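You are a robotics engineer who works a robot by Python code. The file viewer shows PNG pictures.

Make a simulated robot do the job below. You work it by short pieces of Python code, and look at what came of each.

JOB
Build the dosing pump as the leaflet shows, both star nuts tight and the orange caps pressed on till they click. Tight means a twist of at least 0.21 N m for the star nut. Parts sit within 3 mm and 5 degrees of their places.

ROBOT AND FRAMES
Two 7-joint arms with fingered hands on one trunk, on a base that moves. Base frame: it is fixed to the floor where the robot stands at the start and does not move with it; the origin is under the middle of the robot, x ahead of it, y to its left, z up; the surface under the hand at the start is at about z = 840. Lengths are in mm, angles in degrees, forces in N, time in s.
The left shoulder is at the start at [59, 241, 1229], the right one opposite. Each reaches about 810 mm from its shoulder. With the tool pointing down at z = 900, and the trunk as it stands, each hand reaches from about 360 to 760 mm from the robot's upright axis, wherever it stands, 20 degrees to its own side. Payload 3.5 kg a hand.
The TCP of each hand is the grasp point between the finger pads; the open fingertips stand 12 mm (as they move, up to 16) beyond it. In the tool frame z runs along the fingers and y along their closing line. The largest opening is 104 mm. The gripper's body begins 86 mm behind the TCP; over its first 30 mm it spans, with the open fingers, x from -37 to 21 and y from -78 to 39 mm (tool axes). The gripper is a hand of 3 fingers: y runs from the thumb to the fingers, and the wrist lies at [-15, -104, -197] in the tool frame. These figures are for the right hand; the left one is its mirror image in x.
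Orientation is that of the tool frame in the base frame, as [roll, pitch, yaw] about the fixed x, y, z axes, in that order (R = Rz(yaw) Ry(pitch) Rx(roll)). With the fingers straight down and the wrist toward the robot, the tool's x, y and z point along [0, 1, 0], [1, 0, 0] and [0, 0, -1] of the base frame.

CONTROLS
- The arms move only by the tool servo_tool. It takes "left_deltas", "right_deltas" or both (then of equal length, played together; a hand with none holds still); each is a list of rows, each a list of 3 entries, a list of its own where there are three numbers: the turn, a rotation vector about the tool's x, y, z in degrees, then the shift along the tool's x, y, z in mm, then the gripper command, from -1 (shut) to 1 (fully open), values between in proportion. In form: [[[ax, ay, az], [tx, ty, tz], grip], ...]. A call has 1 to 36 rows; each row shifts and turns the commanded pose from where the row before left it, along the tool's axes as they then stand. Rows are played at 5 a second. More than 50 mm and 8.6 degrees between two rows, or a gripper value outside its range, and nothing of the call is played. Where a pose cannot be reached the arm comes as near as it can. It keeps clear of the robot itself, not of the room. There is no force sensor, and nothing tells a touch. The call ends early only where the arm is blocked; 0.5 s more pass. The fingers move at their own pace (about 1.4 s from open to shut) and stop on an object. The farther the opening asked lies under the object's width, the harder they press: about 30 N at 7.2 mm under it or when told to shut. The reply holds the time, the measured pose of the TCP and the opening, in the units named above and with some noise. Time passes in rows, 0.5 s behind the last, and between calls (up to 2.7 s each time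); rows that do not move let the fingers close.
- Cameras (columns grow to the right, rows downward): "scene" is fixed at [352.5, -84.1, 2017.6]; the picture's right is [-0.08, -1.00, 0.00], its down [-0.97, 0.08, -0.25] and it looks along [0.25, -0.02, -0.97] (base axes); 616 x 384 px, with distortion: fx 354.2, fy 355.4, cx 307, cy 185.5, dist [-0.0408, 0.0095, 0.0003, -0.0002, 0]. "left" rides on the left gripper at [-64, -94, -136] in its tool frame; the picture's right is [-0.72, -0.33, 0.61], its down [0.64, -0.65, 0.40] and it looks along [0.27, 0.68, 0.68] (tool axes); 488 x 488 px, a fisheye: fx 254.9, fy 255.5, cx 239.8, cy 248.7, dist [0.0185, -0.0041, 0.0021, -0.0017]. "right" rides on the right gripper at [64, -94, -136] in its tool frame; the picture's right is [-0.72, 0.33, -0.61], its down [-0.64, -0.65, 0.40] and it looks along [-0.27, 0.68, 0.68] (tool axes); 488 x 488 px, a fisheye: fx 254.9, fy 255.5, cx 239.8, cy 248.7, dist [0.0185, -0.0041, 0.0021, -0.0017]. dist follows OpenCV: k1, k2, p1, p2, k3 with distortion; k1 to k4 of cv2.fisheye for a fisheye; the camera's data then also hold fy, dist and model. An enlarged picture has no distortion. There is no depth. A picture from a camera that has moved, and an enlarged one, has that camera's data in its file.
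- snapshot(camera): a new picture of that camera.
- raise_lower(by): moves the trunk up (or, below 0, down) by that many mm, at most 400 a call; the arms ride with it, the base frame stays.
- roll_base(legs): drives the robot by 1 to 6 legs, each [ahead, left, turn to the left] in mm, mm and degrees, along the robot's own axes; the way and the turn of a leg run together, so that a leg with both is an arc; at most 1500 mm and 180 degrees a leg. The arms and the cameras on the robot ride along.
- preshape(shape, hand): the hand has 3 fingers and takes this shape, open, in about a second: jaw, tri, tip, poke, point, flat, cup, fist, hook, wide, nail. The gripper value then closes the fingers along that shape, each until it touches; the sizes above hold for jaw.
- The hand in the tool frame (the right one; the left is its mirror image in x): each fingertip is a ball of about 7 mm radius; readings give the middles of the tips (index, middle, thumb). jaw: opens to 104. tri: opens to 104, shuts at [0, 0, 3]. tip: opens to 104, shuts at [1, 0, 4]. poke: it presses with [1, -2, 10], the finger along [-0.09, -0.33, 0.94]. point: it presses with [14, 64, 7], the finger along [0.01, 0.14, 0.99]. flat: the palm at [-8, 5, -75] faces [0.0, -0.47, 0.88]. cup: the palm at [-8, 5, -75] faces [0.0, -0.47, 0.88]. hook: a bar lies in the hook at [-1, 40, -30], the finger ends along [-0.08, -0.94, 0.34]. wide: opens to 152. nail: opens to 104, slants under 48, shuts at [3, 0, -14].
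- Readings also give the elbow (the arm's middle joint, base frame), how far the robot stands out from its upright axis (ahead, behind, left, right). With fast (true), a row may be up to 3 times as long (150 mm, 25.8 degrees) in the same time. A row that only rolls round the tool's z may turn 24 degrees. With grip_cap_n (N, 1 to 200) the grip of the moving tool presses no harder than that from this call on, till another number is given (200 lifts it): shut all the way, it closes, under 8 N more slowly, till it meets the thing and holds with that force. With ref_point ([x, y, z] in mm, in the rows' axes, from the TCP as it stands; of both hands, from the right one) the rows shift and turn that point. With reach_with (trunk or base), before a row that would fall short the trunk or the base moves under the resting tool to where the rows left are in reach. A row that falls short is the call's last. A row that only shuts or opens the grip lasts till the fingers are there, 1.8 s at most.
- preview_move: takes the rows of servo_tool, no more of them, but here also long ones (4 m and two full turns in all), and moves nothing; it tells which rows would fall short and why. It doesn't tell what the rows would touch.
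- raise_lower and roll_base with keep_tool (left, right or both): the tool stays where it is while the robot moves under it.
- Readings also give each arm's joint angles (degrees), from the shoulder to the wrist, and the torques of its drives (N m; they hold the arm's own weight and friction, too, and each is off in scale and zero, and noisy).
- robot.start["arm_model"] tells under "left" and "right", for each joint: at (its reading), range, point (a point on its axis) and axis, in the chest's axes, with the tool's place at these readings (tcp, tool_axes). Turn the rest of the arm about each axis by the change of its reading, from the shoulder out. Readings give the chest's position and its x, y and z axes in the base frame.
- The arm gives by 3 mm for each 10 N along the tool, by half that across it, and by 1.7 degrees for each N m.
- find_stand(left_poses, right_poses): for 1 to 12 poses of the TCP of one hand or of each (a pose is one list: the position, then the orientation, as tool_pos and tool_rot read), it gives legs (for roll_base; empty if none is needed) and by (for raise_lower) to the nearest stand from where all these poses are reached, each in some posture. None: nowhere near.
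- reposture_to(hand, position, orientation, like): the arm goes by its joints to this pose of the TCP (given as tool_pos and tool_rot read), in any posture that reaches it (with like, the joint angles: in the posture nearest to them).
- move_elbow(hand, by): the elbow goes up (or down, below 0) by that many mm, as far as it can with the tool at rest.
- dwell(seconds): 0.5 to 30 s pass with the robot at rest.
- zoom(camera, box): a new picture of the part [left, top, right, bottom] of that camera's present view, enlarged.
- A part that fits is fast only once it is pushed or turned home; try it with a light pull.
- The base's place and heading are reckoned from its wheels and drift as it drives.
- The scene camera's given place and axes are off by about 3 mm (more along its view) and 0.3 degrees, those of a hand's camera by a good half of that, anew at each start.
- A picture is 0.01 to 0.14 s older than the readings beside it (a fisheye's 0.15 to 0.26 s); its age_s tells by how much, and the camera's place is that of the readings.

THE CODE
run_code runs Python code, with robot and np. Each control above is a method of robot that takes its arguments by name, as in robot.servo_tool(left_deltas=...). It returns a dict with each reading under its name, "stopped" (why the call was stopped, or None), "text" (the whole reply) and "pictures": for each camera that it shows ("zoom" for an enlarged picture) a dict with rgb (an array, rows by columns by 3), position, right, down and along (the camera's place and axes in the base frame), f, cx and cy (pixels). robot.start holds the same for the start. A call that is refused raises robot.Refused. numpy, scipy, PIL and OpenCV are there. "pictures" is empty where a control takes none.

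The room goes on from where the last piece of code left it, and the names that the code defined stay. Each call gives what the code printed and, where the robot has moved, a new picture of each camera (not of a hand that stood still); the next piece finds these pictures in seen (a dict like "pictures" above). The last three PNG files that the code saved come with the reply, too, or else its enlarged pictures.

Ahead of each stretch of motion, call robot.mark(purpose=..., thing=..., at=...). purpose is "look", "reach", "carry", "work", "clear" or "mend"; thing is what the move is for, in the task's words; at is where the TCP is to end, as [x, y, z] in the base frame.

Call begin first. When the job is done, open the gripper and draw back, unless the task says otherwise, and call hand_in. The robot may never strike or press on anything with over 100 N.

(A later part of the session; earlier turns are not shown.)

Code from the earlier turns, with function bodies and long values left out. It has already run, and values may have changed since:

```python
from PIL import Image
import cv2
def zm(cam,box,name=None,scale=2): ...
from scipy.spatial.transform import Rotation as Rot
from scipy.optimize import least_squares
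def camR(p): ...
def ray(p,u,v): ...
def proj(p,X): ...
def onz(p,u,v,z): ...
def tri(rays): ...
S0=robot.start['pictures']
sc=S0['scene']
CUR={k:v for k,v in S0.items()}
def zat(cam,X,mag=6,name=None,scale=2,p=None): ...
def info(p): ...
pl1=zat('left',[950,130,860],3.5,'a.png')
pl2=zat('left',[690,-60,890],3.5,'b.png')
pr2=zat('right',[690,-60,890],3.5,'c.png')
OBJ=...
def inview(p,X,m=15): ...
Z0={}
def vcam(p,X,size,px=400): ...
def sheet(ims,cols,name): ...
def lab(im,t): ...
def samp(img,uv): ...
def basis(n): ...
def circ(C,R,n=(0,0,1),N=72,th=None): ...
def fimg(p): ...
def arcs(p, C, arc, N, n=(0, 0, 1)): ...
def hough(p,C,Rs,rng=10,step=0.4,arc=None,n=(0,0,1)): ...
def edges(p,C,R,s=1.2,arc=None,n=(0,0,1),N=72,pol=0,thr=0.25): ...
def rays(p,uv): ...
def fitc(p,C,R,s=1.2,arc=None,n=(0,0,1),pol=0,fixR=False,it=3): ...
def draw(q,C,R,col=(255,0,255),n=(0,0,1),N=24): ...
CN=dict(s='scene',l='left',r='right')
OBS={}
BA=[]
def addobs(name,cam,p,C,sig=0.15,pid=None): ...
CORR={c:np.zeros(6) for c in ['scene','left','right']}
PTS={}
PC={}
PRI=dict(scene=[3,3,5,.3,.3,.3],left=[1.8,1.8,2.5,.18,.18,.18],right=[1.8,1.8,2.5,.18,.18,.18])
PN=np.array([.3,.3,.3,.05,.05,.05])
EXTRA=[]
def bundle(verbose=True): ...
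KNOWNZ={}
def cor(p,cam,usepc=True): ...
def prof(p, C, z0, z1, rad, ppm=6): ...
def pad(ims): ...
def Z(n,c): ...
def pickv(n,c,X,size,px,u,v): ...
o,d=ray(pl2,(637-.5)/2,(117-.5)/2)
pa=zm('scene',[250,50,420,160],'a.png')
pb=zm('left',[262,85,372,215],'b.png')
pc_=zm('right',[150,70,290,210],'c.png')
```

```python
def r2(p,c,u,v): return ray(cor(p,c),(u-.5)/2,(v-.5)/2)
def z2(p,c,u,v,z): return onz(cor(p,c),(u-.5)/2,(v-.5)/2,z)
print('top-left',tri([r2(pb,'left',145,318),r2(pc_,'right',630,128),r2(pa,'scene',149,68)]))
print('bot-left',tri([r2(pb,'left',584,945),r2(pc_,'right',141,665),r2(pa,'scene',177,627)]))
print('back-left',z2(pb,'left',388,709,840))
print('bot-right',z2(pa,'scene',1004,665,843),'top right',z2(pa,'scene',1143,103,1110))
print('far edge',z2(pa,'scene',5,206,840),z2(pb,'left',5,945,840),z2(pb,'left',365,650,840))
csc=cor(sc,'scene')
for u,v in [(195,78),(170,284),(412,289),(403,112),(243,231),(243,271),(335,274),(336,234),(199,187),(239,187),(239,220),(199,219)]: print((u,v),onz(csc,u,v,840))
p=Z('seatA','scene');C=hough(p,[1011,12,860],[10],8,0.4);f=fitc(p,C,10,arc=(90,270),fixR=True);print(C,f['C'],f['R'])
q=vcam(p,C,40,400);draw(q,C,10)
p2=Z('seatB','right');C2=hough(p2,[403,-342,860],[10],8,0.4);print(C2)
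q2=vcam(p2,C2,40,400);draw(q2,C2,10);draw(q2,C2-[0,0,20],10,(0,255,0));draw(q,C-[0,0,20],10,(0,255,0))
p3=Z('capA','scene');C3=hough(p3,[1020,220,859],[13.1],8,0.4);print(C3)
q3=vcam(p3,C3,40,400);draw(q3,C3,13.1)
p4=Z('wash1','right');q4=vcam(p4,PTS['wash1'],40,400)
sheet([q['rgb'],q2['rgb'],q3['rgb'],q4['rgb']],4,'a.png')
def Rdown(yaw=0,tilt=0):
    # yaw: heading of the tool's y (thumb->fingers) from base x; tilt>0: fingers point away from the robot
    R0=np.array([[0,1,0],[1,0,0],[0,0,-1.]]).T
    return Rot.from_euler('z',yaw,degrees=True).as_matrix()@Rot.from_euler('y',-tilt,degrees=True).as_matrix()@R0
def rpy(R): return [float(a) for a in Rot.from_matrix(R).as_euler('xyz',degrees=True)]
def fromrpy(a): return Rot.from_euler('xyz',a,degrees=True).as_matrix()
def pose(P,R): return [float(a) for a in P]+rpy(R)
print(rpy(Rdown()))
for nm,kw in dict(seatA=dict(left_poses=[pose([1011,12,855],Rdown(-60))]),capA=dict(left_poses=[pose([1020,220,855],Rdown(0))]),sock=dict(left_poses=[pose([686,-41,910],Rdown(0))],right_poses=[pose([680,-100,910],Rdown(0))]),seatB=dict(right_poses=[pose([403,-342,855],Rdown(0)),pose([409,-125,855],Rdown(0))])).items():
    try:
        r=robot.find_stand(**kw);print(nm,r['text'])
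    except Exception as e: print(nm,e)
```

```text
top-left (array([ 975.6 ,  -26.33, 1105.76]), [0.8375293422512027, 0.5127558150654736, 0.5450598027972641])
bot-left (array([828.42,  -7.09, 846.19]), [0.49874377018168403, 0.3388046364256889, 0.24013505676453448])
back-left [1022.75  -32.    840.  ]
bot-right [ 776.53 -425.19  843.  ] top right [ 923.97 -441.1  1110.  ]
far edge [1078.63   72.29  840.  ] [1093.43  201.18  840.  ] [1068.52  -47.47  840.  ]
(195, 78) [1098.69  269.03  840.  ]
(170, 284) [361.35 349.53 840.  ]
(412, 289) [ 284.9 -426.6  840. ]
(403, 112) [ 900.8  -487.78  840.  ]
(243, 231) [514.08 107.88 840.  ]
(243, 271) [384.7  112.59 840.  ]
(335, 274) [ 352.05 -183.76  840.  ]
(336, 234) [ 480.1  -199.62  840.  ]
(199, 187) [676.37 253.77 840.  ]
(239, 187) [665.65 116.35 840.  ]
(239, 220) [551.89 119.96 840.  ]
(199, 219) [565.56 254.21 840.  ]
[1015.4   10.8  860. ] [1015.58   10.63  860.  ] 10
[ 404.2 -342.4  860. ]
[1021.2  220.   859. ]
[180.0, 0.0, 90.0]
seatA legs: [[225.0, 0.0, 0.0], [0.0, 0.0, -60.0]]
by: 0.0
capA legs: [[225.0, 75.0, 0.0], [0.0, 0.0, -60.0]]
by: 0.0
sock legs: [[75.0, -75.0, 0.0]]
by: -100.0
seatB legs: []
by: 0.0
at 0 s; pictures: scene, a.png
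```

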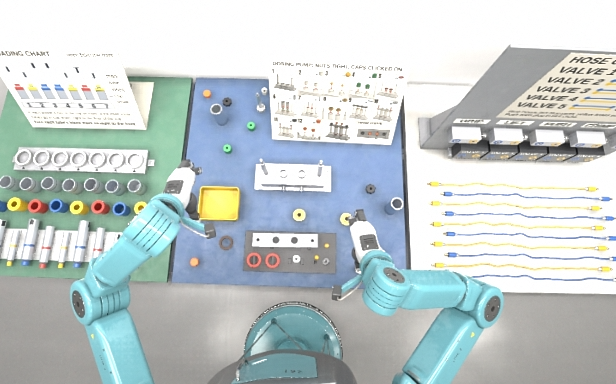

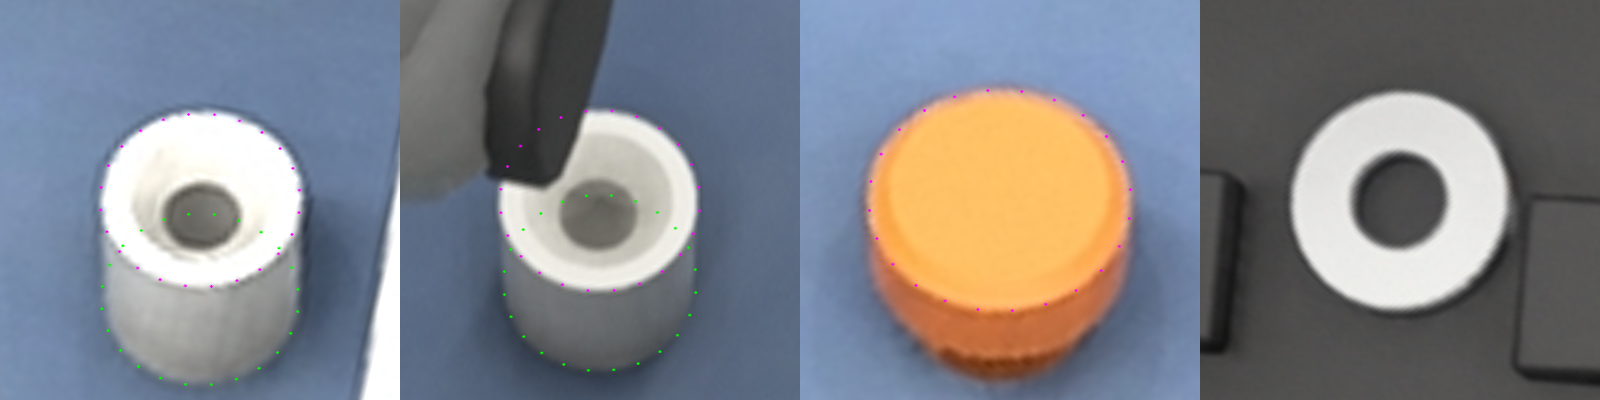

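```python
_=zm('scene',[190,265,400,384],'a.png')
_=zm('scene',[140,145,240,250],'b.png')
_=zm('left',[100,170,320,410],'c.png')
for nm,kw in dict(far=dict(left_poses=[pose([1300,220,900],Rdown(0))]),far2=dict(left_poses=[pose([1120,220,900],Rdown(0))]),f3=dict(left_poses=[pose([950,240,900],Rdown(0))]),f4=dict(left_poses=[pose([880,240,900],Rdown(0))]),f5=dict(left_poses=[pose([800,240,860],Rdown(0))]),
   allp=dict(left_poses=[pose([1015,11,855],Rdown(-55)),pose([1021,220,855],Rdown(0)),pose([686,-41,910],Rdown(-7)),pose([686,-41,1060],Rdown(-7))],right_poses=[pose([404,-342,855],Rdown(0)),pose([409,-125,855],Rdown(0)),pose([680,-100,910],Rdown(-7))])).items():
    try:
        r=robot.find_stand(**kw);print(nm,r['text'])
    except Exception as e: print(nm,e)
```

```text
far legs: None
by: None
far2 legs: None
by: None
f3 legs: [[225.0, 75.0, 0.0], [0.0, 0.0, -30.0]]
by: 0.0
f4 legs: [[225.0, 0.0, 0.0], [0.0, 0.0, -15.0]]
by: 0.0
f5 legs: [[150.0, 0.0, 0.0]]
by: -100.0
allp legs: None
by: None
at 0 s; pictures: scene, a.png, b.png, c.png
```

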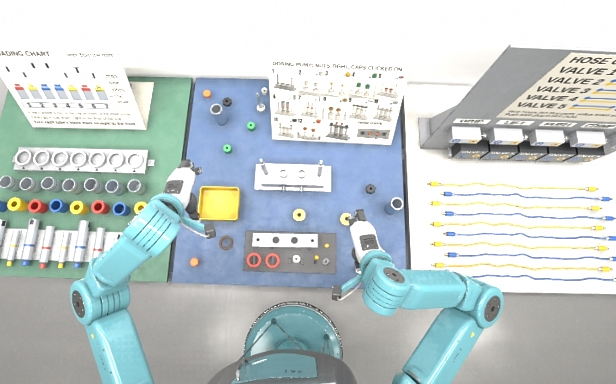

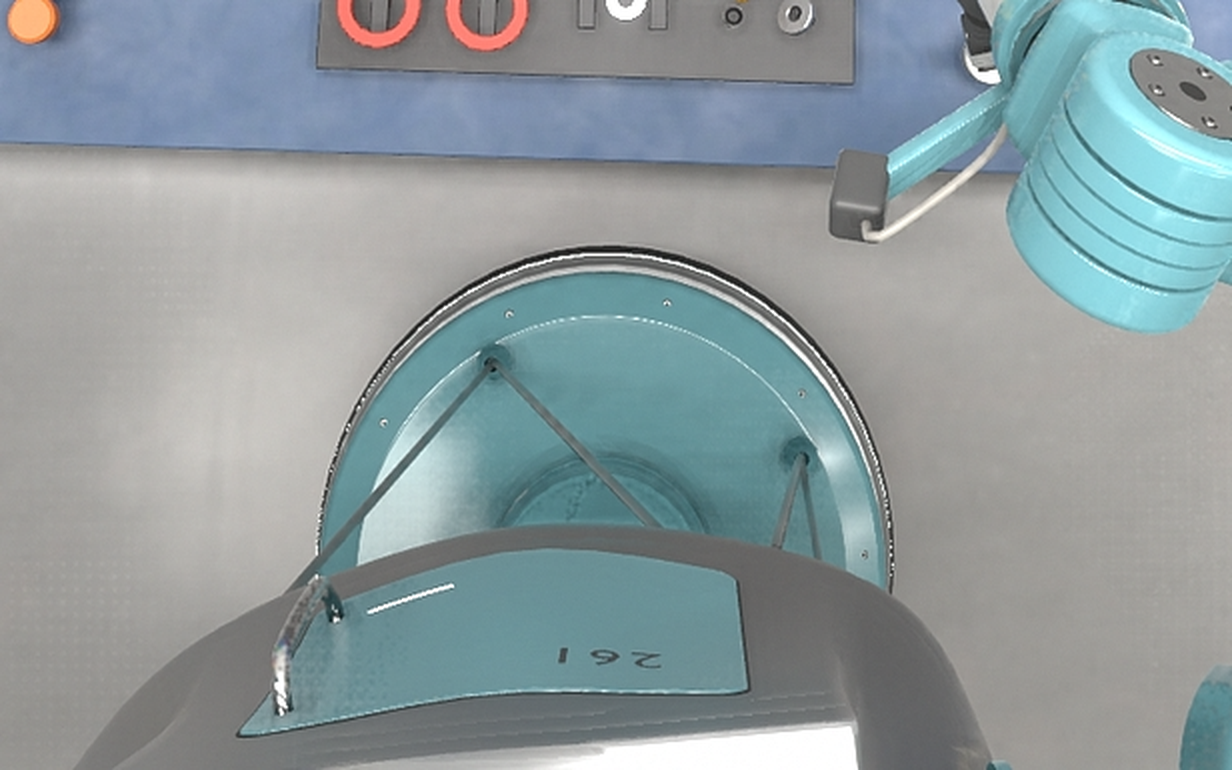

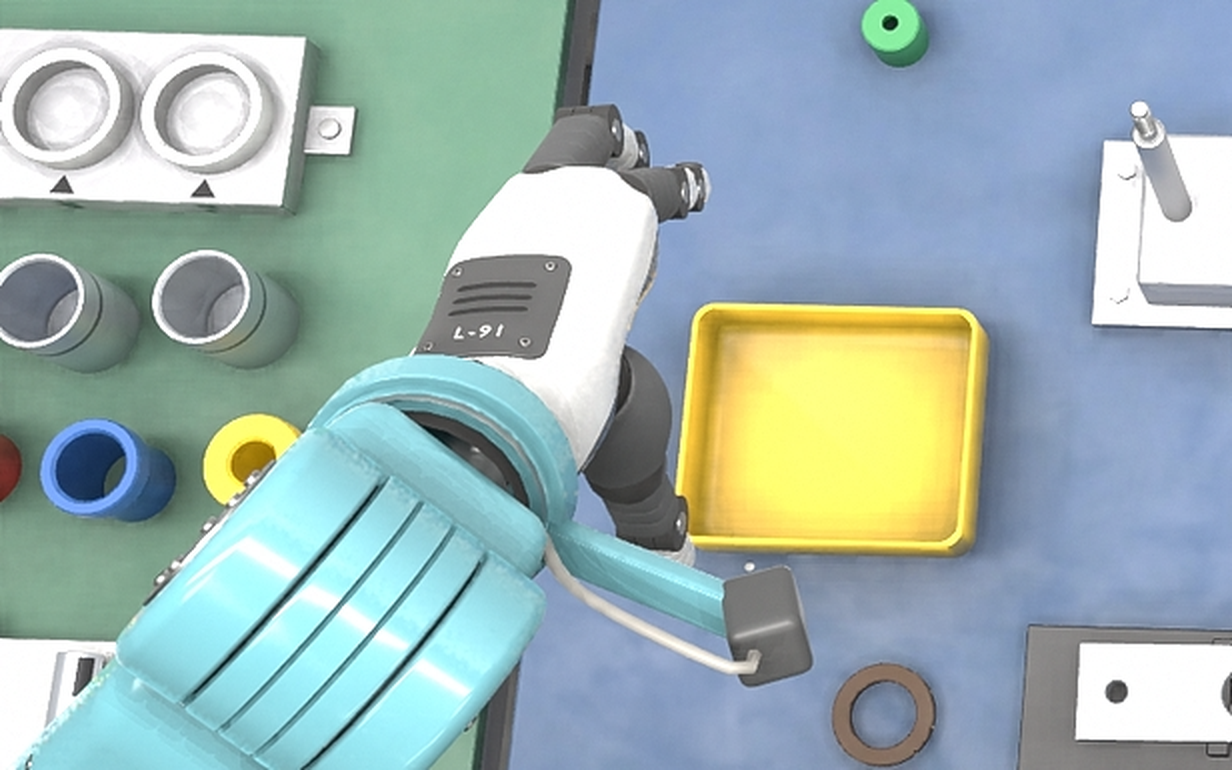

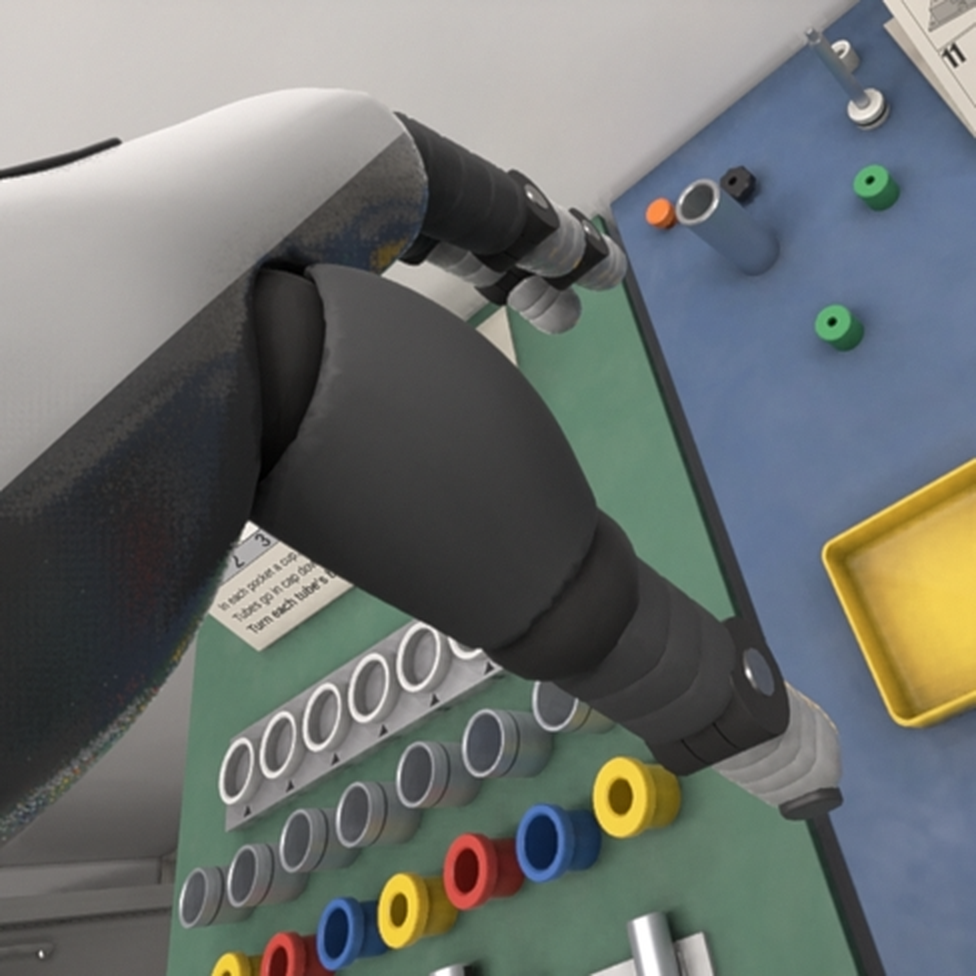

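```python
AM=robot.start['arm_model']
def rotm(a,t):
    K=np.array([[0,-a[2],a[1]],[a[2],0,-a[0]],[-a[1],a[0],0]]);return np.eye(3)+np.sin(t)*K+(1-np.cos(t))*K@K
for h in AM:
    m=AM[h];m['A']=np.array(m['axis']);m['A']/=np.linalg.norm(m['A'],axis=1)[:,None];m['P']=np.array(m['point']);m['rg']=np.array(m['range'])
def fk(h,q):
    m=AM[h];R=np.eye(3);t=np.zeros(3);ax=[];pt=[]
    for i in range(7):
        ax.append(R@m['A'][i]);pt.append(R@m['P'][i]+t)
        Ri=rotm(m['A'][i],np.radians(q[i]-m['at'][i]));t=R@(m['P'][i]-Ri@m['P'][i])+t;R=R@Ri
    return R@np.array(m['tcp'])+t,R@np.array(m['tool_axes']).T,np.array(ax),np.array(pt)
def ik(h,P,R,q0,it=60,nul=0.05):
    m=AM[h];q=np.array(q0,float);mid=m['rg'].mean(1);hw=(m['rg'][:,1]-m['rg'][:,0])/2
    for i in range(it):
        p,Rt,ax,pt=fk(h,q);e=np.r_[P-p,Rot.from_matrix(R@Rt.T).as_rotvec()*200]
        J=np.r_[np.cross(ax,p-pt).T,ax.T*200];en=np.linalg.norm(e)
        if en>60:e=e*60/en
        Jp=J.T@np.linalg.inv(J@J.T+np.eye(6)*(25 if en>3 else 1))
        g=-((q-mid)/hw)**5*nul*(i<it-8)
        q=np.clip(q+np.degrees(Jp@e+(np.eye(7)-Jp@J)@g),m['rg'][:,0],m['rg'][:,1])
    p,Rt,ax,pt=fk(h,q);err=np.linalg.norm(np.r_[P-p,Rot.from_matrix(R@Rt.T).as_rotvec()*200])
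    return q,err,np.minimum(q-m['rg'][:,0],m['rg'][:,1]-q).min()
CH0=np.array(robot.start['chest position']);CR0=np.array(robot.start['chest axes']).T
def Rz(a):return rotm([0,0,1],np.radians(a))
def tochest(P,R,st):
    Rb=Rz(st[2]);P=Rb.T@(np.array(P,float)-[st[0],st[1],0]);R=Rb.T@R
    return CR0.T@(P-CH0-[0,0,st[3]]),CR0.T@R
def reach(h,P,R,st,q0=None):
    Pc,Rc=tochest(P,R,st);return ik(h,Pc,Rc,AM[h]['at'] if q0 is None else q0)
TL=[('seatA',[1015,11,855],-52),('capA',[1021,220,855],0),('nutA',[982,148,855],0),('pistA',[951,27,940],-45),('cageA',[880,64,855],-30),('cageB',[802,150,855],-10),('barA',[916,169,920],-10),('s1',[686,-41,910],-7),('s2',[680,-100,910],-7),('s1hi',[686,-41,1130],-7),('ring1',[416,74,855],-90),('ring2',[410,14,855],-90),('capB',[424,265,855],-60),('gA',[551,-82,855],-50)]
TR=[('seatB',[404,-342,855],-30),('ball1',[407,-126,852],0),('ball2',[443,-162,852],0),('barB',[550,-390,920],-10),('pistB',[361,-263,940],0),('gB',[525,-237,850],-7),('nutB',[620,-329,855],-7),('bridge',[470,-30,860],-7),('s2',[680,-100,910],-7),('s2hi',[680,-100,1130],-7),('s1',[686,-41,910],-7),('w1',[409,-63,850],0),('ring2',[410,14,855],30)]
import time
t=time.time()
for st in [(0,0,0,0),(75,-50,-7,-60),(225,0,-30,-60),(225,0,-45,-60),(225,0,-60,-60),(225,-100,-45,-60)]:
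    print(st)
    for h,T in (('left',TL),('right',TR)):
        print('  ',h,' '.join('%s:%s'%(n,('%d/e%d'%(o[2],o[0][3])) if o[1]<1 else 'X%d'%o[1]) for n,P,y in T for o in [reach(h,P,Rdown(y),st)]))
print(time.time()-t)
```

```text
(0, 0, 0, 0)
   left seatA:X623 capA:X546 nutA:X669 pistA:X412 cageA:X367 cageB:X174 barA:X480 s1:X31 s2:X816 s1hi:X12 ring1:43/e100 ring2:46/e97 capB:36/e107 gA:25/e62
   right seatB:3/e127 ball1:2/e125 ball2:4/e120 barB:31/e97 pistB:X22 gB:12/e103 nutB:29/e74 bridge:16/e102 s2:33/e51 s2hi:34/e53 s1:19/e34 w1:6/e118 ring2:9/e111
(75, -50, -7, -60)
   left seatA:X498 capA:X407 nutA:X280 pistA:X1206 cageA:X502 cageB:47/e49 barA:X697 s1:34/e84 s2:33/e76 s1hi:21/e76 ring1:12/e131 ring2:13/e130 capB:16/e127 gA:37/e106
   right seatB:X2 ball1:9/e134 ball2:11/e132 barB:27/e116 pistB:X124 gB:15/e119 nutB:25/e96 bridge:22/e108 s2:26/e68 s2hi:23/e59 s1:14/e54 w1:19/e124 ring2:17/e117
(225, 0, -30, -60)
   left seatA:X2 capA:55/e57 nutA:54/e74 pistA:49/e74 cageA:44/e99 cageB:20/e123 barA:45/e98 s1:8/e134 s2:7/e125 s1hi:11/e126 ring1:X355 ring2:X242 capB:X34 gA:X7
   right seatB:X57 ball1:X35 ball2:X12 barB:21/e122 pistB:X292 gB:11/e131 nutB:24/e107 bridge:7/e126 s2:19/e92 s2hi:18/e84 s1:8/e83 w1:3/e140 ring2:9/e134
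(225, 0, -45, -60)
   left seatA:53/e55 capA:57/e71 nutA:55/e88 pistA:54/e89 cageA:33/e110 cageB:13/e130 barA:36/e107 s1:X29 s2:3/e139 s1hi:2/e138 ring1:X291 ring2:X380 capB:X115 gA:X98
   right seatB:4/e139 ball1:2/e141 ball2:8/e135 barB:35/e106 pistB:X93 gB:17/e118 nutB:32/e90 bridge:2/e119 s2:1/e75 s2hi:1/e67 s1:X87 w1:8/e135 ring2:9/e128
(225, 0, -60, -60)
   left seatA:35/e67 capA:38/e74 nutA:35/e93 pistA:34/e96 cageA:28/e115 cageB:11/e132 barA:17/e109 s1:X135 s2:X59 s1hi:X74 ring1:X140 ring2:X215 capB:X228 gA:X216
   right seatB:15/e126 ball1:10/e133 ball2:15/e125 barB:26/e88 pistB:0/e143 gB:24/e105 nutB:16/e69 bridge:X12 s2:X151 s2hi:X143 s1:X224 w1:9/e129 ring2:4/e123
(225, -100, -45, -60)
   left seatA:51/e53 capA:53/e58 nutA:48/e82 pistA:48/e87 cageA:37/e106 cageB:21/e122 barA:30/e99 s1:X133 s2:X77 s1hi:X31 ring1:X101 ring2:X213 capB:X102 gA:X276
   right seatB:1/e142 ball1:3/e131 ball2:12/e129 barB:28/e115 pistB:X110 gB:17/e117 nutB:26/e95 bridge:X93 s2:X142 s2hi:X127 s1:X234 w1:X19 ring2:X29
6.869407892227173
at 0 s; pictures: none, as the robot has not moved
```

```python
from scipy.spatial.transform import Slerp
ST=dict(robot.start)
CMD={h:(np.array(ST[h+'_tool_pos'],float),fromrpy(ST[h+'_tool_rot'])) for h in('left','right')}
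GR=dict(left=1.0,right=1.0)
def g_of(w,full=104): return float(np.clip(2*w/full-1,-1,1))
def densify(P0,R0,g0,wps,blend=40):
    # wps: list of (P,R,g); polyline with rounded corners; returns dense samples
    Ps=[np.array(P0,float)]+[np.array(w[0],float) for w in wps];Rs=[R0]+[w[1] for w in wps];gs=[g0]+[w[2] for w in wps]
    n=len(Ps);L=[max(np.linalg.norm(Ps[i+1]-Ps[i]),np.degrees(Rot.from_matrix(Rs[i].T@Rs[i+1]).magnitude())*5.5,1e-3) for i in range(n-1)]
    s=np.r_[0,np.cumsum(L)];ss=np.linspace(0,s[-1],max(int(s[-1]*2),20))
    P=np.stack([np.interp(ss,s,[p[k] for p in Ps]) for k in range(3)],1)
    for i in range(1,n-1):
        b=min(blend,0.5*L[i-1],0.5*L[i]);m=np.abs(ss-s[i])<b
        if b<1:continue
        A=Ps[i]+(Ps[i-1]-Ps[i])*b/L[i-1];B=Ps[i]+(Ps[i+1]-Ps[i])*b/L[i];t=((ss[m]-s[i]+b)/(2*b))[:,None]
        P[m]=(1-t)**2*A+2*t*(1-t)*Ps[i]+t**2*B
    return ss,P,Slerp(s,Rot.from_matrix(np.array(Rs))),np.interp(ss,s,gs)
def plan(h,wps,v=42,acc=14,vend=None,blend=40,start=None,n=None):
    P0,R0=start[:2] if start else CMD[h];g0=start[2] if start else GR[h]
    w2=[];R=R0;g=g0
    for w in wps:
        R=w[1] if len(w)>1 and w[1] is not None else R;g=w[2] if len(w)>2 and w[2] is not None else g;w2.append((w[0],R,g))
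    ss,P,SL,G=densify(P0,R0,g0,w2,blend);L=ss[-1]
    vv=np.minimum(v,np.minimum(np.sqrt(2*acc*ss+(acc/2)**2),np.sqrt(2*(vend or acc*0.6)*(L-ss)+((vend or acc*0.6)/2)**2)))
    T=np.r_[0,np.cumsum(np.diff(ss)/((vv[1:]+vv[:-1])/2))];N=n or max(1,int(np.ceil(T[-1])))
    sk=np.clip(np.interp(np.linspace(0,T[-1],N+1)[1:],T,ss),0,L-1e-9)
    return [(np.array([np.interp(x,ss,P[:,k]) for k in range(3)]),SL([x]).as_matrix()[0],float(np.interp(x,ss,G))) for x in sk]
def torows(P0,R0,poses):
    rows=[];P,R=P0,R0
    for Pn,Rn,g in poses:
        rows.append([[float(a) for a in np.degrees(Rot.from_matrix(R.T@Rn).as_rotvec())],[float(a) for a in R.T@(Pn-P)],float(np.clip(g,-1,1))]);P,R=Pn,Rn
    return rows
def prev(h,wps,st=None):
    # long rows; st = emulated stand (x,y,heading) in place of the present one
    P0,R0=CMD[h];ps=[]
    for w in wps:
        P,R=np.array(w[0],float),w[1]
        if st is not None:
            b=ST['robot x, y, heading'];Rb=Rz(b[2]-st[2]);P=Rb@(P-[st[0],st[1],0])+[b[0],b[1],-(st[3] if len(st)>3 else 0)];R=Rb@R
        ps.append((P,R,GR[h]))
    r=robot.preview_move(**{h+'_deltas':torows(P0,R0,ps)});return r
r=prev('right',[([404,-342,950],Rdown(-7)),([404,-342,852],Rdown(-7)),([404,-342,950],Rdown(-7)),([600,-150,1080],Rdown(-7)),([680,-100,1000],Rdown(-7)),([680,-100,905],Rdown(-7))])
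print(r)
r=prev('left',[([800,240,1100],Rdown(-20)),([1000,40,1050],Rdown(-52)),([1015,11,855],Rdown(-52))],(225,0,-35));print(r['text'])
```

```text
{'stopped': None, 'text': 'every row is in reach\nright fingertips at the last pose, as now bent (base frame): [[738.0, -102.0, 902.0], [737.0, -119.0, 901.0], [621.0, -93.0, 903.0]]', 'every row is in reach': '', 'right fingertips at the last pose, as now bent (base frame)': [[738.0, -102.0, 902.0], [737.0, -119.0, 901.0], [621.0, -93.0, 903.0]], 'pictures': {}}
every row is in reach
left fingertips at the last pose, as now bent (base frame): [[691.0, 442.0, 852.0], [697.0, 458.0, 851.0], [581.0, 482.0, 853.0]]
at 0 s; pictures: scene
```

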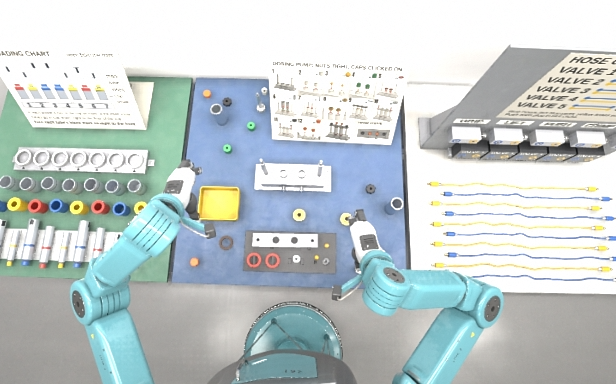

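```python
LOG=[]
def upd(r):
    for k,v in r.items():
        if k not in('pictures',):ST[k]=v
    for c,p in r.get('pictures',{}).items():
        if c in('scene','left','right'):CUR[c]=p
def meas(h): return np.array(ST[h+'_tool_pos'],float),fromrpy(ST[h+'_tool_rot'])
def rep(h):
    P,R=meas(h);Pc,Rc=CMD[h]
    print(h,'t',ST['time'],'pos',P,'err',P-Pc,'rot err',np.degrees(Rot.from_matrix(R@Rc.T).as_rotvec()),'w',ST[h+'_width'],'\n  tips',ST[h+'_fingertips'],'q',ST[h+'_joint angles'],'\n  tq',ST[h+'_joint torques'],'chest',ST['chest position'],'stopped',ST['stopped'])
def play(left=None,right=None,quiet=False,**kw):
    d={h:list(p) for h,p in(('left',left),('right',right)) if p}
    N=max(len(p) for p in d.values())
    for h in d:d[h]+=[d[h][-1]]*(N-len(d[h]))
    for i in range(0,N,36):
        a={h+'_deltas':torows(*CMD[h],p[i:i+36]) for h,p in d.items()}
        r=robot.servo_tool(**a,**kw);upd(r)
        for h,p in d.items():
            e=p[i:i+36][-1];CMD[h]=(e[0].copy(),e[1].copy());GR[h]=e[2]
            LOG.append((h,CMD[h],meas(h),ST[h+'_joint angles'],ST[h+'_joint torques']))
        if r['stopped']:
            print('STOPPED',r['text']);break
    if not quiet:
        for h in d:rep(h)
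    return r
def go(h,wps,cap=None,quiet=False,**kw):
    return play(**{h:plan(h,wps,**kw)},quiet=quiet,**({'grip_cap_n':cap} if cap else {}))
def hold(h,g=None,n=1): return [(CMD[h][0].copy(),CMD[h][1].copy(),GR[h] if g is None else g)]*n
def mark(p,t,at): robot.mark(purpose=p,thing=t,at=[float(a) for a in at])
for y in(-20,-7,10,20,35): print(y,reach('right',[404,-342,857],Rdown(y),(0,0,0,0)))
Rg=Rdown(10)
print(prev('right',[([406,-325,1060],Rg),([404,-340,900],Rg),([404,-340,857],Rg)])['text'])
```

```text
-20 (array([  38.14,   73.53,  -64.93,  127.42, -159.9 ,   68.72,  -92.93]), np.float64(2.177339444903657e-13), np.float64(4.095084004889799))
-7 (array([  33.26,   77.1 ,  -60.19,  126.18, -157.24,   56.25, -105.71]), np.float64(7.07152341360573e-14), np.float64(6.757141782669123))
10 (array([  32.51,   80.65,  -59.24,  122.54, -147.55,   40.7 , -126.62]), np.float64(2.1658719192931003e-13), np.float64(16.449555955041262))
20 (array([  36.04,   81.84,  -62.36,  119.51, -136.46,   33.3 , -143.91]), np.float64(1.1612676454793992e-13), np.float64(24.489465399205457))
35 (array([  59.64,   82.44,  -86.1 ,  114.02, -110.44,   25.86, -172.  ]), np.float64(20.80248472006263), np.float64(0.0))
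every row is in reach
right fingertips at the last pose, as now bent (base frame): [[460.0, -325.0, 854.0], [464.0, -341.0, 853.0], [346.0, -351.0, 855.0]]
at 0 s; pictures: scene
```

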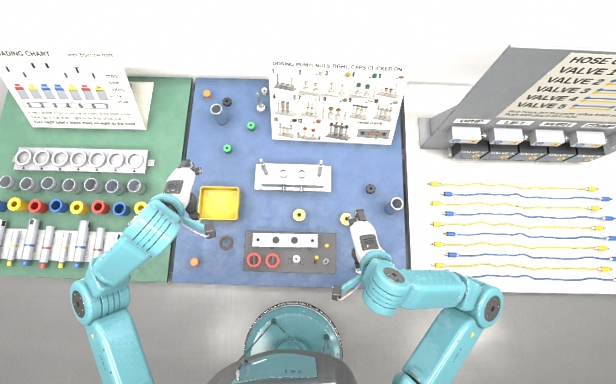

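```python
mark('reach','white valve seat',[404,-340,857])
r=go('right',[([405,-335,1020],Rg,g_of(56)),([404,-340,895],Rg,g_of(42))])
print(r['text'])
```

```text
right t 2.7 pos [ 404.5 -340.4  893.9] err [ 0.5 -0.4 -1.1] rot err [ 0.05 -0.3   0.1 ] w 40.2 
  tips [[6.0, 26.6, 4.1], [-10.3, 28.9, 4.6], [0.4, -28.3, 3.0]] q [44.4, 84.6, -66.6, 126.9, -142.1, 43.0, -127.3] 
  tq [5.78, 5.59, 5.28, 1.48, -0.53, -0.48, 0.17] chest [38.7, 0.3, 1230.8] stopped None
time: 2.7
left_tool_pos: [549.1, 144.2, 1235.2]
left_tool_rot: [179.9, 0.0, 90.0]
left_width: 103.4
left_shape: jaw
left_fingertips: [[-6.4, 58.5, 3.9], [11.0, 59.2, 4.3], [-0.1, -58.7, 1.8]]
left_joint angles: [96.3, 24.0, -48.7, 92.3, 55.0, -111.4, 49.0]
left_joint torques: [14.23, 1.12, 5.34, -0.71, -0.26, 0.31, 0.02]
left_elbow: [344.8, 342.5, 1248.2]
right_tool_pos: [404.5, -340.4, 893.9]
right_tool_rot: [179.7, 0.0, 100.1]
right_width: 40.2
right_shape: jaw
right_fingertips: [[6.0, 26.6, 4.1], [-10.3, 28.9, 4.6], [0.4, -28.3, 3.0]]
right_joint angles: [44.4, 84.6, -66.6, 126.9, -142.1, 43.0, -127.3]
right_joint torques: [5.78, 5.59, 5.28, 1.48, -0.53, -0.48, 0.17]
right_elbow: [102.3, -537.1, 1193.5]
right joints allow a turn about the tool's z of: [330.0, -20.0]
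trunk travel left (down, up): [-325.0, 429.0]
robot x, y, heading: [0.1, -0.4, 0.3]
stands out: [625.0, 240.0, 419.0, 605.0]
chest position: [38.7, 0.3, 1230.8]
chest axes: [[0.9941, 0.0, -0.1083], [0.0, 1.0, 0.0], [0.1083, 0.0, 0.9941]]
at 3 s; pictures: scene, right
```

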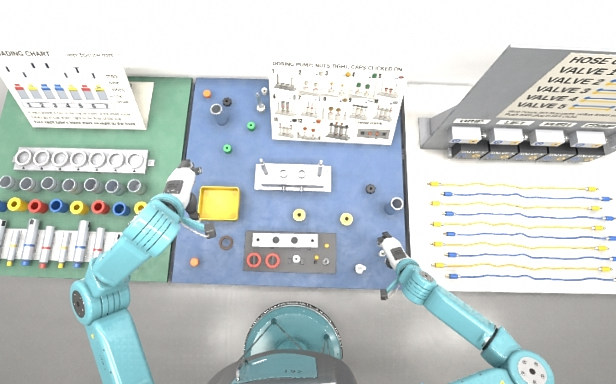

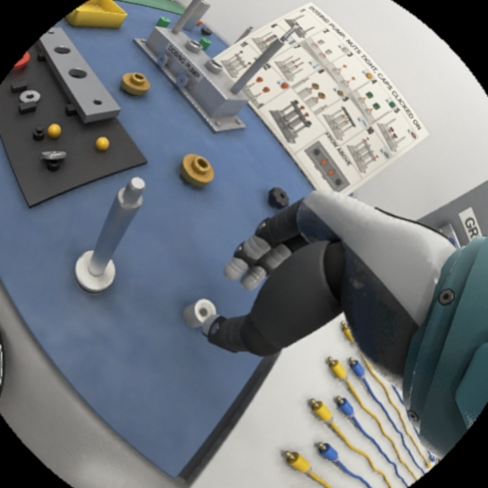

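```python
def fresh(cam):
    p=robot.snapshot(camera=cam)['pictures'][cam];CUR[cam]=p;return p
def camtool(h):
    P,R=meas(h);p=CUR[h];return R.T@(p['position']-P),R.T@camR(p)
print(r['pictures']['right']['position'],seen['right']['position'],fresh('right')['position'])
print(camtool('right'))
def zc(cam,X,mag=6): return cor(zat(cam,X,mag,p=cor(CUR[cam],cam)),cam)
Z1={}
PT1=dict(seatB=[404,-342,860],pistB=[361,-263,900],glandB=PTS['glandB'],glandA=PTS['glandA'],nutB=PTS['nutB'],wash1=PTS['wash1'],wash2=[392,-154,853],ball1=[407,-126,852],ball2=[443,-162,852],bridgeR=PTS['bridgeR'],stud2top=PTS['stud2top'],sock2=PTS['sock2'],tcp=CMD['right'][0])
for n,X in PT1.items(): Z1[n]=zc('right',X,6 if n!='pistB' else 3)
sheet([lab(vcam(Z1[n],X,130 if n=='pistB' else 70 if n=='tcp' else 55,330)['rgb'],n) for n,X in PT1.items()],5,'a.png')
fresh('scene')
_=zat('scene',[380,-330,950],5,'b.png')
```

```text
Traceback (most recent call last):
  File "code19", line 6, in <module>
    print(r['pictures']['right']['position'],seen['right']['position'],fresh('right')['position'])
          ~~~~~~~~~~~~~^^^^^^^^^
KeyError: 'right'
at 3 s; pictures: none, as the robot has not moved
```

```python
print(r['pictures'].keys(),seen['right']['position'],fresh('right')['position'])
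def camtool(h):
    P,R=meas(h);p=CUR[h];return R.T@(p['position']-P),R.T@camR(p)
print(camtool('right'))
def zc(cam,X,mag=6): return cor(zat(cam,X,mag,p=cor(CUR[cam],cam)),cam)
Z1={}
PT1=dict(seatB=[404,-342,860],pistB=[361,-263,900],glandB=PTS['glandB'],glandA=PTS['glandA'],nutB=PTS['nutB'],wash1=PTS['wash1'],wash2=[392,-154,853],ball1=[407,-126,852],ball2=[443,-162,852],bridgeR=PTS['bridgeR'],stud2top=PTS['stud2top'],sock2=PTS['sock2'],tcp=CMD['right'][0])
for n,X in PT1.items(): Z1[n]=zc('right',X,6 if n!='pistB' else 3)
sheet([lab(vcam(Z1[n],X,130 if n=='pistB' else 70 if n=='tcp' else 55,330)['rgb'],n) for n,X in PT1.items()],5,'a.png')
fresh('scene')
_=zat('scene',[380,-330,950],5,'b.png')
```

```text
dict_keys([]) [ 299.9 -294.5 1028. ] [ 299.9 -294.5 1028. ]
(array([  63.53,  -94.23, -134.6 ]), array([[-0.72, -0.64, -0.27],
       [ 0.33, -0.65,  0.68],
       [-0.61,  0.4 ,  0.68]]))
at 3 s; pictures: a.png, b.png
```

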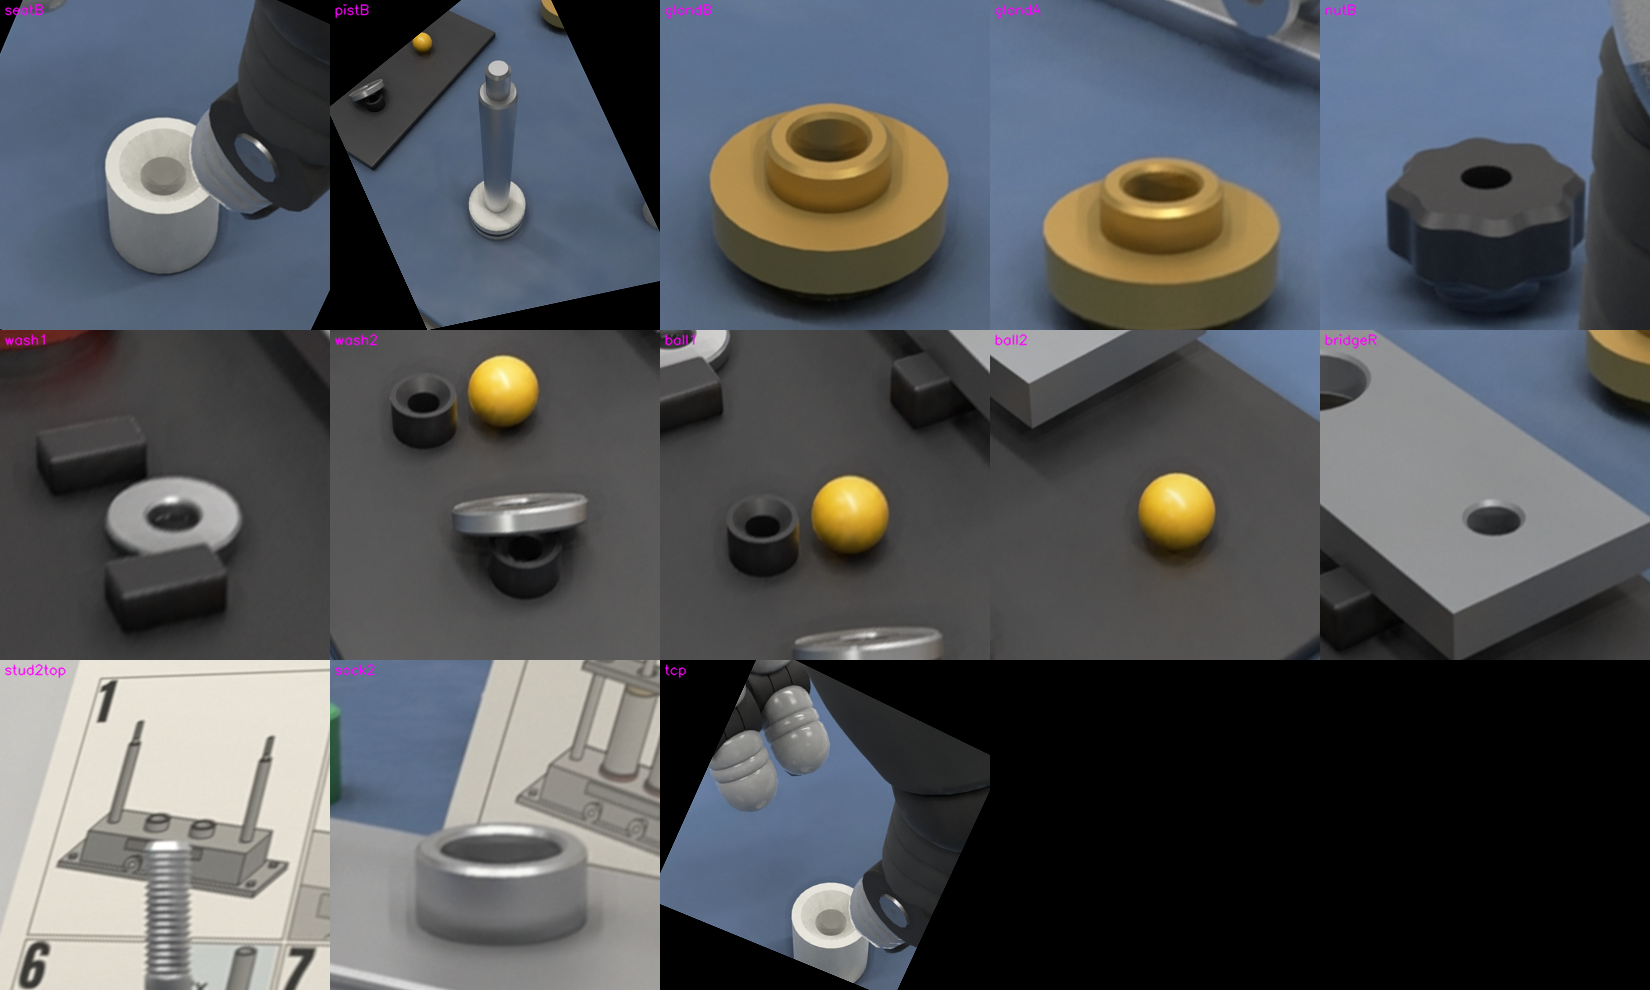

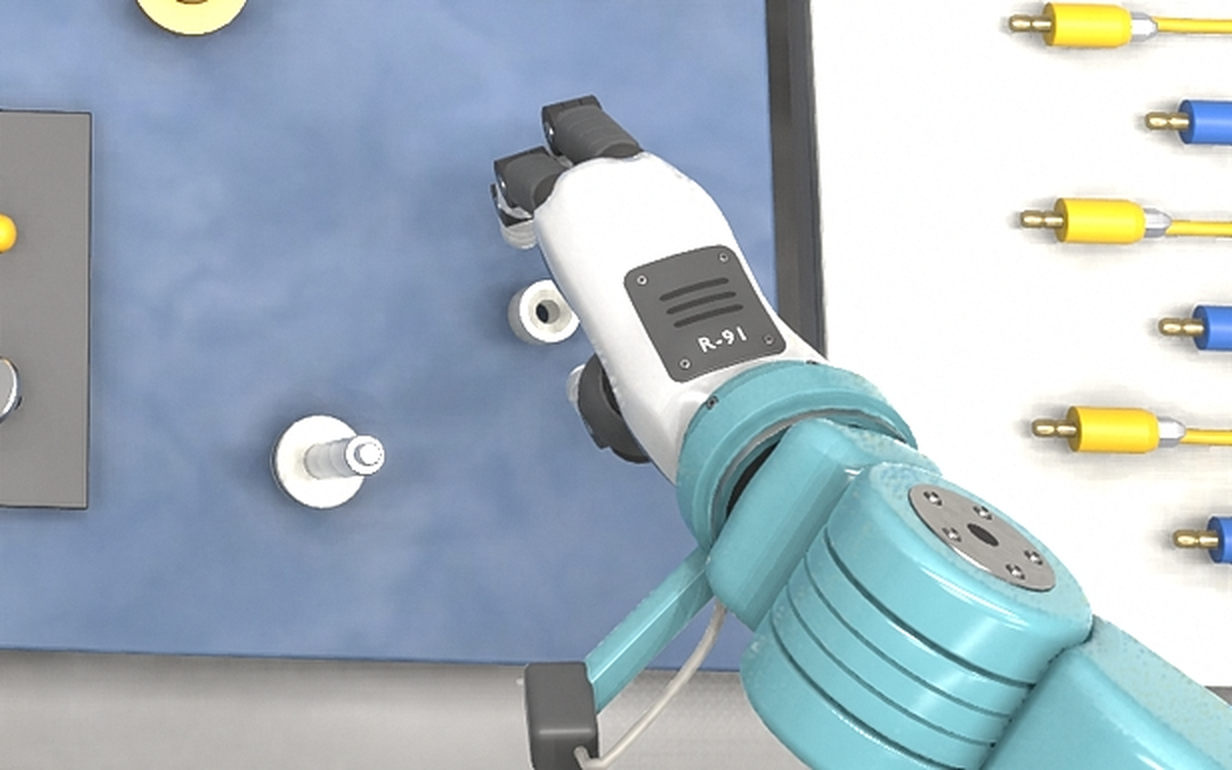

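```python
CT={}
for h in('left','right'):
    P,R=np.array(robot.start[h+'_tool_pos']),fromrpy(robot.start[h+'_tool_rot']);p=S0[h]
    U,_,Vt=np.linalg.svd(R.T@camR(p));CT[h]=(R.T@(p['position']-P),U@Vt);print(h,CT[h][0])
def rest(h,new=True):
    p=fresh(h) if new else CUR[h]
    U,_,Vt=np.linalg.svd(camR(p)@CT[h][1].T);R=U@Vt;return p['position']-R@CT[h][0],R
def rrep(h):
    P,R=rest(h);print(h,'rest',P,'err',P-CMD[h][0],'rot',np.degrees(Rot.from_matrix(R@CMD[h][1].T).as_rotvec()));return P,R
rrep('right')
DBG=[]
def feat(name,cam,C,R,rng=3,arc=None,p=None,sig=0.15,pol=0,s=1.0,add=True,fixR=False,mag=6,Rh=None,n=(0,0,1)):
    p=p or zc(cam,C,mag)
    C1=hough(p,C,Rh or [R],rng,max(0.25,rng/20),arc,n) if rng>0 else C
    f=fitc(p,C1,R,s,arc,n=n,pol=pol,fixR=fixR)
    q=vcam(p,f['C'],max(R*3.2,24),240);draw(q,f['C'],f['R'],n=n);DBG.append(lab(q['rgb'],name+' '+cam[0]))
    print('%-9s %-5s'%(name,cam),f['C'],'R %.2f rms %.2f n %d/%d'%(f['R'],f['rms'],f['n'],f['N']))
    if add:addobs(name,cam,p,f['C'],sig)
    f['p']=p;return f
def show(name='a.png',cols=6):
    if DBG:sheet(DBG,min(cols,len(DBG)),name)
    DBG.clear()
def ballc(cam,C,p=None,r=6.5,name=None,rng=4,arc=None):
    p=p or zc(cam,C);n=p['position']-np.array(C,float);n/=np.linalg.norm(n)
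    return feat(name or 'ball',cam,C,r,rng,p=p,n=n,add=name is not None,arc=arc)
feat('glandB','right',PTS['glandB']-[0,0,1],20,5,arc=[(-100,100)],p=Z1['glandB'])
feat('nutB','right',PTS['nutB'],4.1,5,p=Z1['nutB'])
feat('bridgeR','right',PTS['bridgeR'],5.2,5,p=Z1['bridgeR'])
feat('glandA','right',PTS['glandA'],7,7,p=Z1['glandA'])
feat('seatB','right',[404,-342,860],10,4,p=Z1['seatB'],arc=(-170,50))
feat('seatB','right',[404,-342,860],10,4,p=Z('seatB','right'),arc=(-110,150))
feat('seatB','scene',[404,-342,860],10,4,arc=None)
for n in('ball1','ball2'):
    ballc('right',PT1[n],Z1[n],name=n);ballc('right',PT1[n],Z(n,'right'),name=n);ballc('scene',PT1[n],Z(n,'scene'),name=n)
feat('pistBtop','right',[361,-263,953],3,8,p=None)
feat('pistBtop','right',[361,-263,953],3,8,p=Z('pistB','right'))
feat('pistBtop','scene',[361,-263,953],3,8)
show()
```

```text
left [ -63.3   -93.16 -134.76]
right [  63.5  -95.6 -136. ]
right rest [ 405.62 -340.64  892.5 ] err [ 1.62 -0.64 -2.5 ] rot [-0.07 -0.24 -0.02]
glandB    right [ 523.56 -238.31  854.6 ] R 19.80 rms 0.05 n 40/40
nutB      right [ 615.99 -329.13  861.  ] R 4.02 rms 0.10 n 72/72
bridgeR   right [ 459.12 -124.24  866.56] R 5.11 rms 0.12 n 52/60
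glandA    right [546.43 -87.25 864.21] R 6.90 rms 0.14 n 60/61
seatB     right [ 404.23 -341.81  860.  ] R 9.70 rms 0.02 n 44/44
seatB     right [ 404.36 -342.31  860.  ] R 9.93 rms 0.06 n 51/51
seatB     scene [ 404.17 -342.18  860.  ] R 9.94 rms 0.09 n 54/56
ball1     right [ 409.4  -130.05  849.58] R 6.42 rms 0.08 n 69/72
ball1     right [ 408.9  -128.09  852.23] R 6.33 rms 0.08 n 72/72
ball1     scene [ 408.98 -128.37  852.17] R 6.23 rms 0.09 n 72/72
ball2     right [ 444.18 -165.92  850.01] R 6.35 rms 0.09 n 67/72
ball2     right [ 444.11 -164.12  852.34] R 6.37 rms 0.06 n 72/72
ball2     scene [ 444.28 -164.28  852.25] R 6.23 rms 0.10 n 72/72
pistBtop  right [ 362.68 -263.19  953.  ] R 2.67 rms 0.01 n 72/72
pistBtop  right [ 362.7 -263.   953. ] R 2.84 rms 0.06 n 72/72
pistBtop  scene [ 358.96 -258.52  953.  ] R 2.57 rms 0.11 n 31/56
at 3 s; pictures: a.png
```

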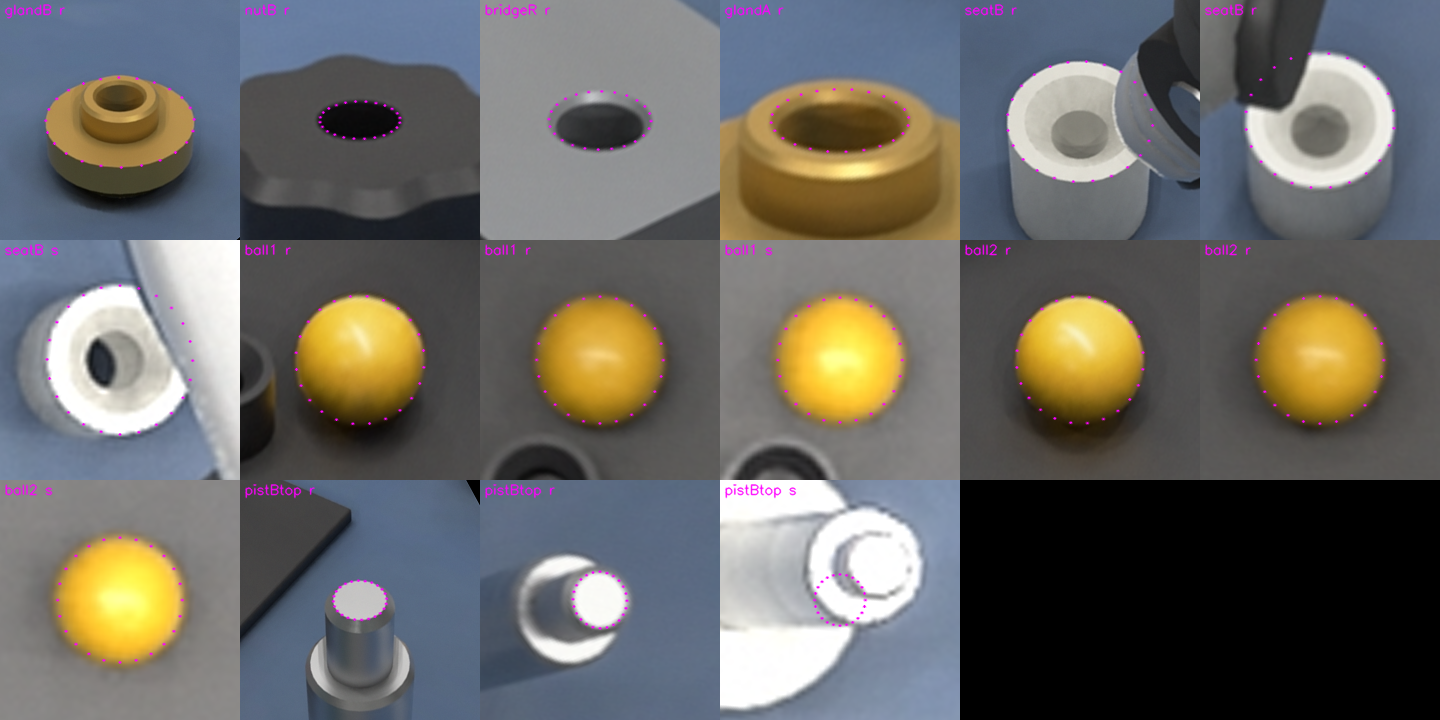

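```python
feat('pistBtop','scene',[362.7,-263,953],2.9,0.5,s=0.6)
feat('glandB','right',PTS['glandB']-[0,0,1],20,3,p=Z('glandB','right'),arc=[(-100,100)])
feat('glandB','scene',PTS['glandB']-[0,0,1],20,3)
DBG.clear()
print(rest('left'),ST['left_tool_pos'],S0['left']['position'],CUR['left']['position'])
bundle()
q,_,_,_=fk('right',ST['right_joint angles']);print(CR0@q+CH0)
```

```text
pistBtop  scene [ 362.56 -262.41  953.  ] R 2.92 rms 0.13 n 52/58
glandB    right [ 525.32 -237.38  854.6 ] R 20.16 rms 0.06 n 40/40
glandB    scene [ 524.9  -237.34  854.6 ] R 20.23 rms 0.07 n 72/72
(array([ 549.21,  144.2 , 1235.11]), array([[ 0.,  1.,  0.],
       [ 1., -0., -0.],
       [-0.,  0., -1.]])) [549.1, 144.2, 1235.2] [ 455.8   80.9 1369.7] [ 455.8   80.9 1369.7]
scene [ 5.3   0.98 -6.49  0.12  0.07 -0.09] [2.06 2.02 2.22 0.11 0.1  0.12]
left [-1.89  1.37  0.73 -0.11 -0.1   0.01] [1.45 1.43 1.63 0.13 0.1  0.11]
right [-0.75 -0.02  1.13  0.19  0.09  0.15] [1.39 1.38 1.73 0.1  0.11 0.11]
ball1 [ 410.72 -127.15  846.16] [1.6  1.44 1.76] [0.06 0.12 0.08]
ball2 [ 446.36 -163.44  846.31] [1.59 1.44 1.78] [0.01 0.04 0.04]
barrelA [922.55 173.83 930.83] [2.18 1.92 2.19] [0.3  0.26 0.16]
bridgeL [481.21  59.96 860.34] [1.68 1.48 1.91] [0.   0.03 0.03]
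bridgeR [ 464.89 -117.33  859.86] [1.59 1.44 1.77] [0.2  0.14 0.04]
cageA [886.29  67.63 860.14] [1.98 1.79 2.1 ] [0.08 0.1  0.03]
cageB [807.64 154.35 859.75] [1.94 1.78 2.07] [0.08 0.06 0.04]
capB [425.61 269.9  855.71] [1.87 1.86 3.4 ] [0.05 0.05]
glandA [553.68 -80.57 859.02] [1.61 1.47 1.82] [0.08 0.03 0.02 0.05]
glandB [ 527.6  -236.98  850.71] [1.6  1.46 1.82] [0.03 0.01 0.04]
nutA [989.85 152.52 857.11] [2.23 2.   2.24] [0.07 0.06 0.04]
nutB [ 624.22 -329.86  856.01] [1.66 1.53 1.9 ] [0.05 0.1  0.04]
pistAtop [957.56  30.11 950.  ] [2.16 1.82 2.13] [0.71 1.1  0.59]
pistBtop [ 363.59 -262.63  950.43] [1.55 1.42 1.7 ] [0.03 0.13 0.12]
ring1 [418.14  77.03 852.  ] [1.73 1.54 4.03] [0.04 0.04]
ring2 [411.69  16.51 852.51] [1.71 1.6  3.02] [0.02 0.02]
seatB [ 405.94 -342.69  855.8 ] [1.62 1.48 1.88] [0.04 0.03 0.07]
sock1 [690.23 -38.92 898.82] [1.68 1.53 1.89] [0.12 0.06 0.16]
sock2 [683.69 -99.13 898.91] [1.65 1.51 1.88] [0.07 0.11 0.04]
stud1top [ 696.76   19.22 1027.12] [1.68 1.5  1.84] [0.11 0.09 0.09]
stud2top [ 677.47 -157.72 1026.76] [1.61 1.48 1.83] [0.19 0.1  0.13]
wash1 [411.17 -61.26 843.53] [1.64 1.46 2.32] [0.01 0.01]
[ 404.28 -341.09  893.27]
at 3 s; pictures: 131_zoom.png, 132_zoom.png
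```

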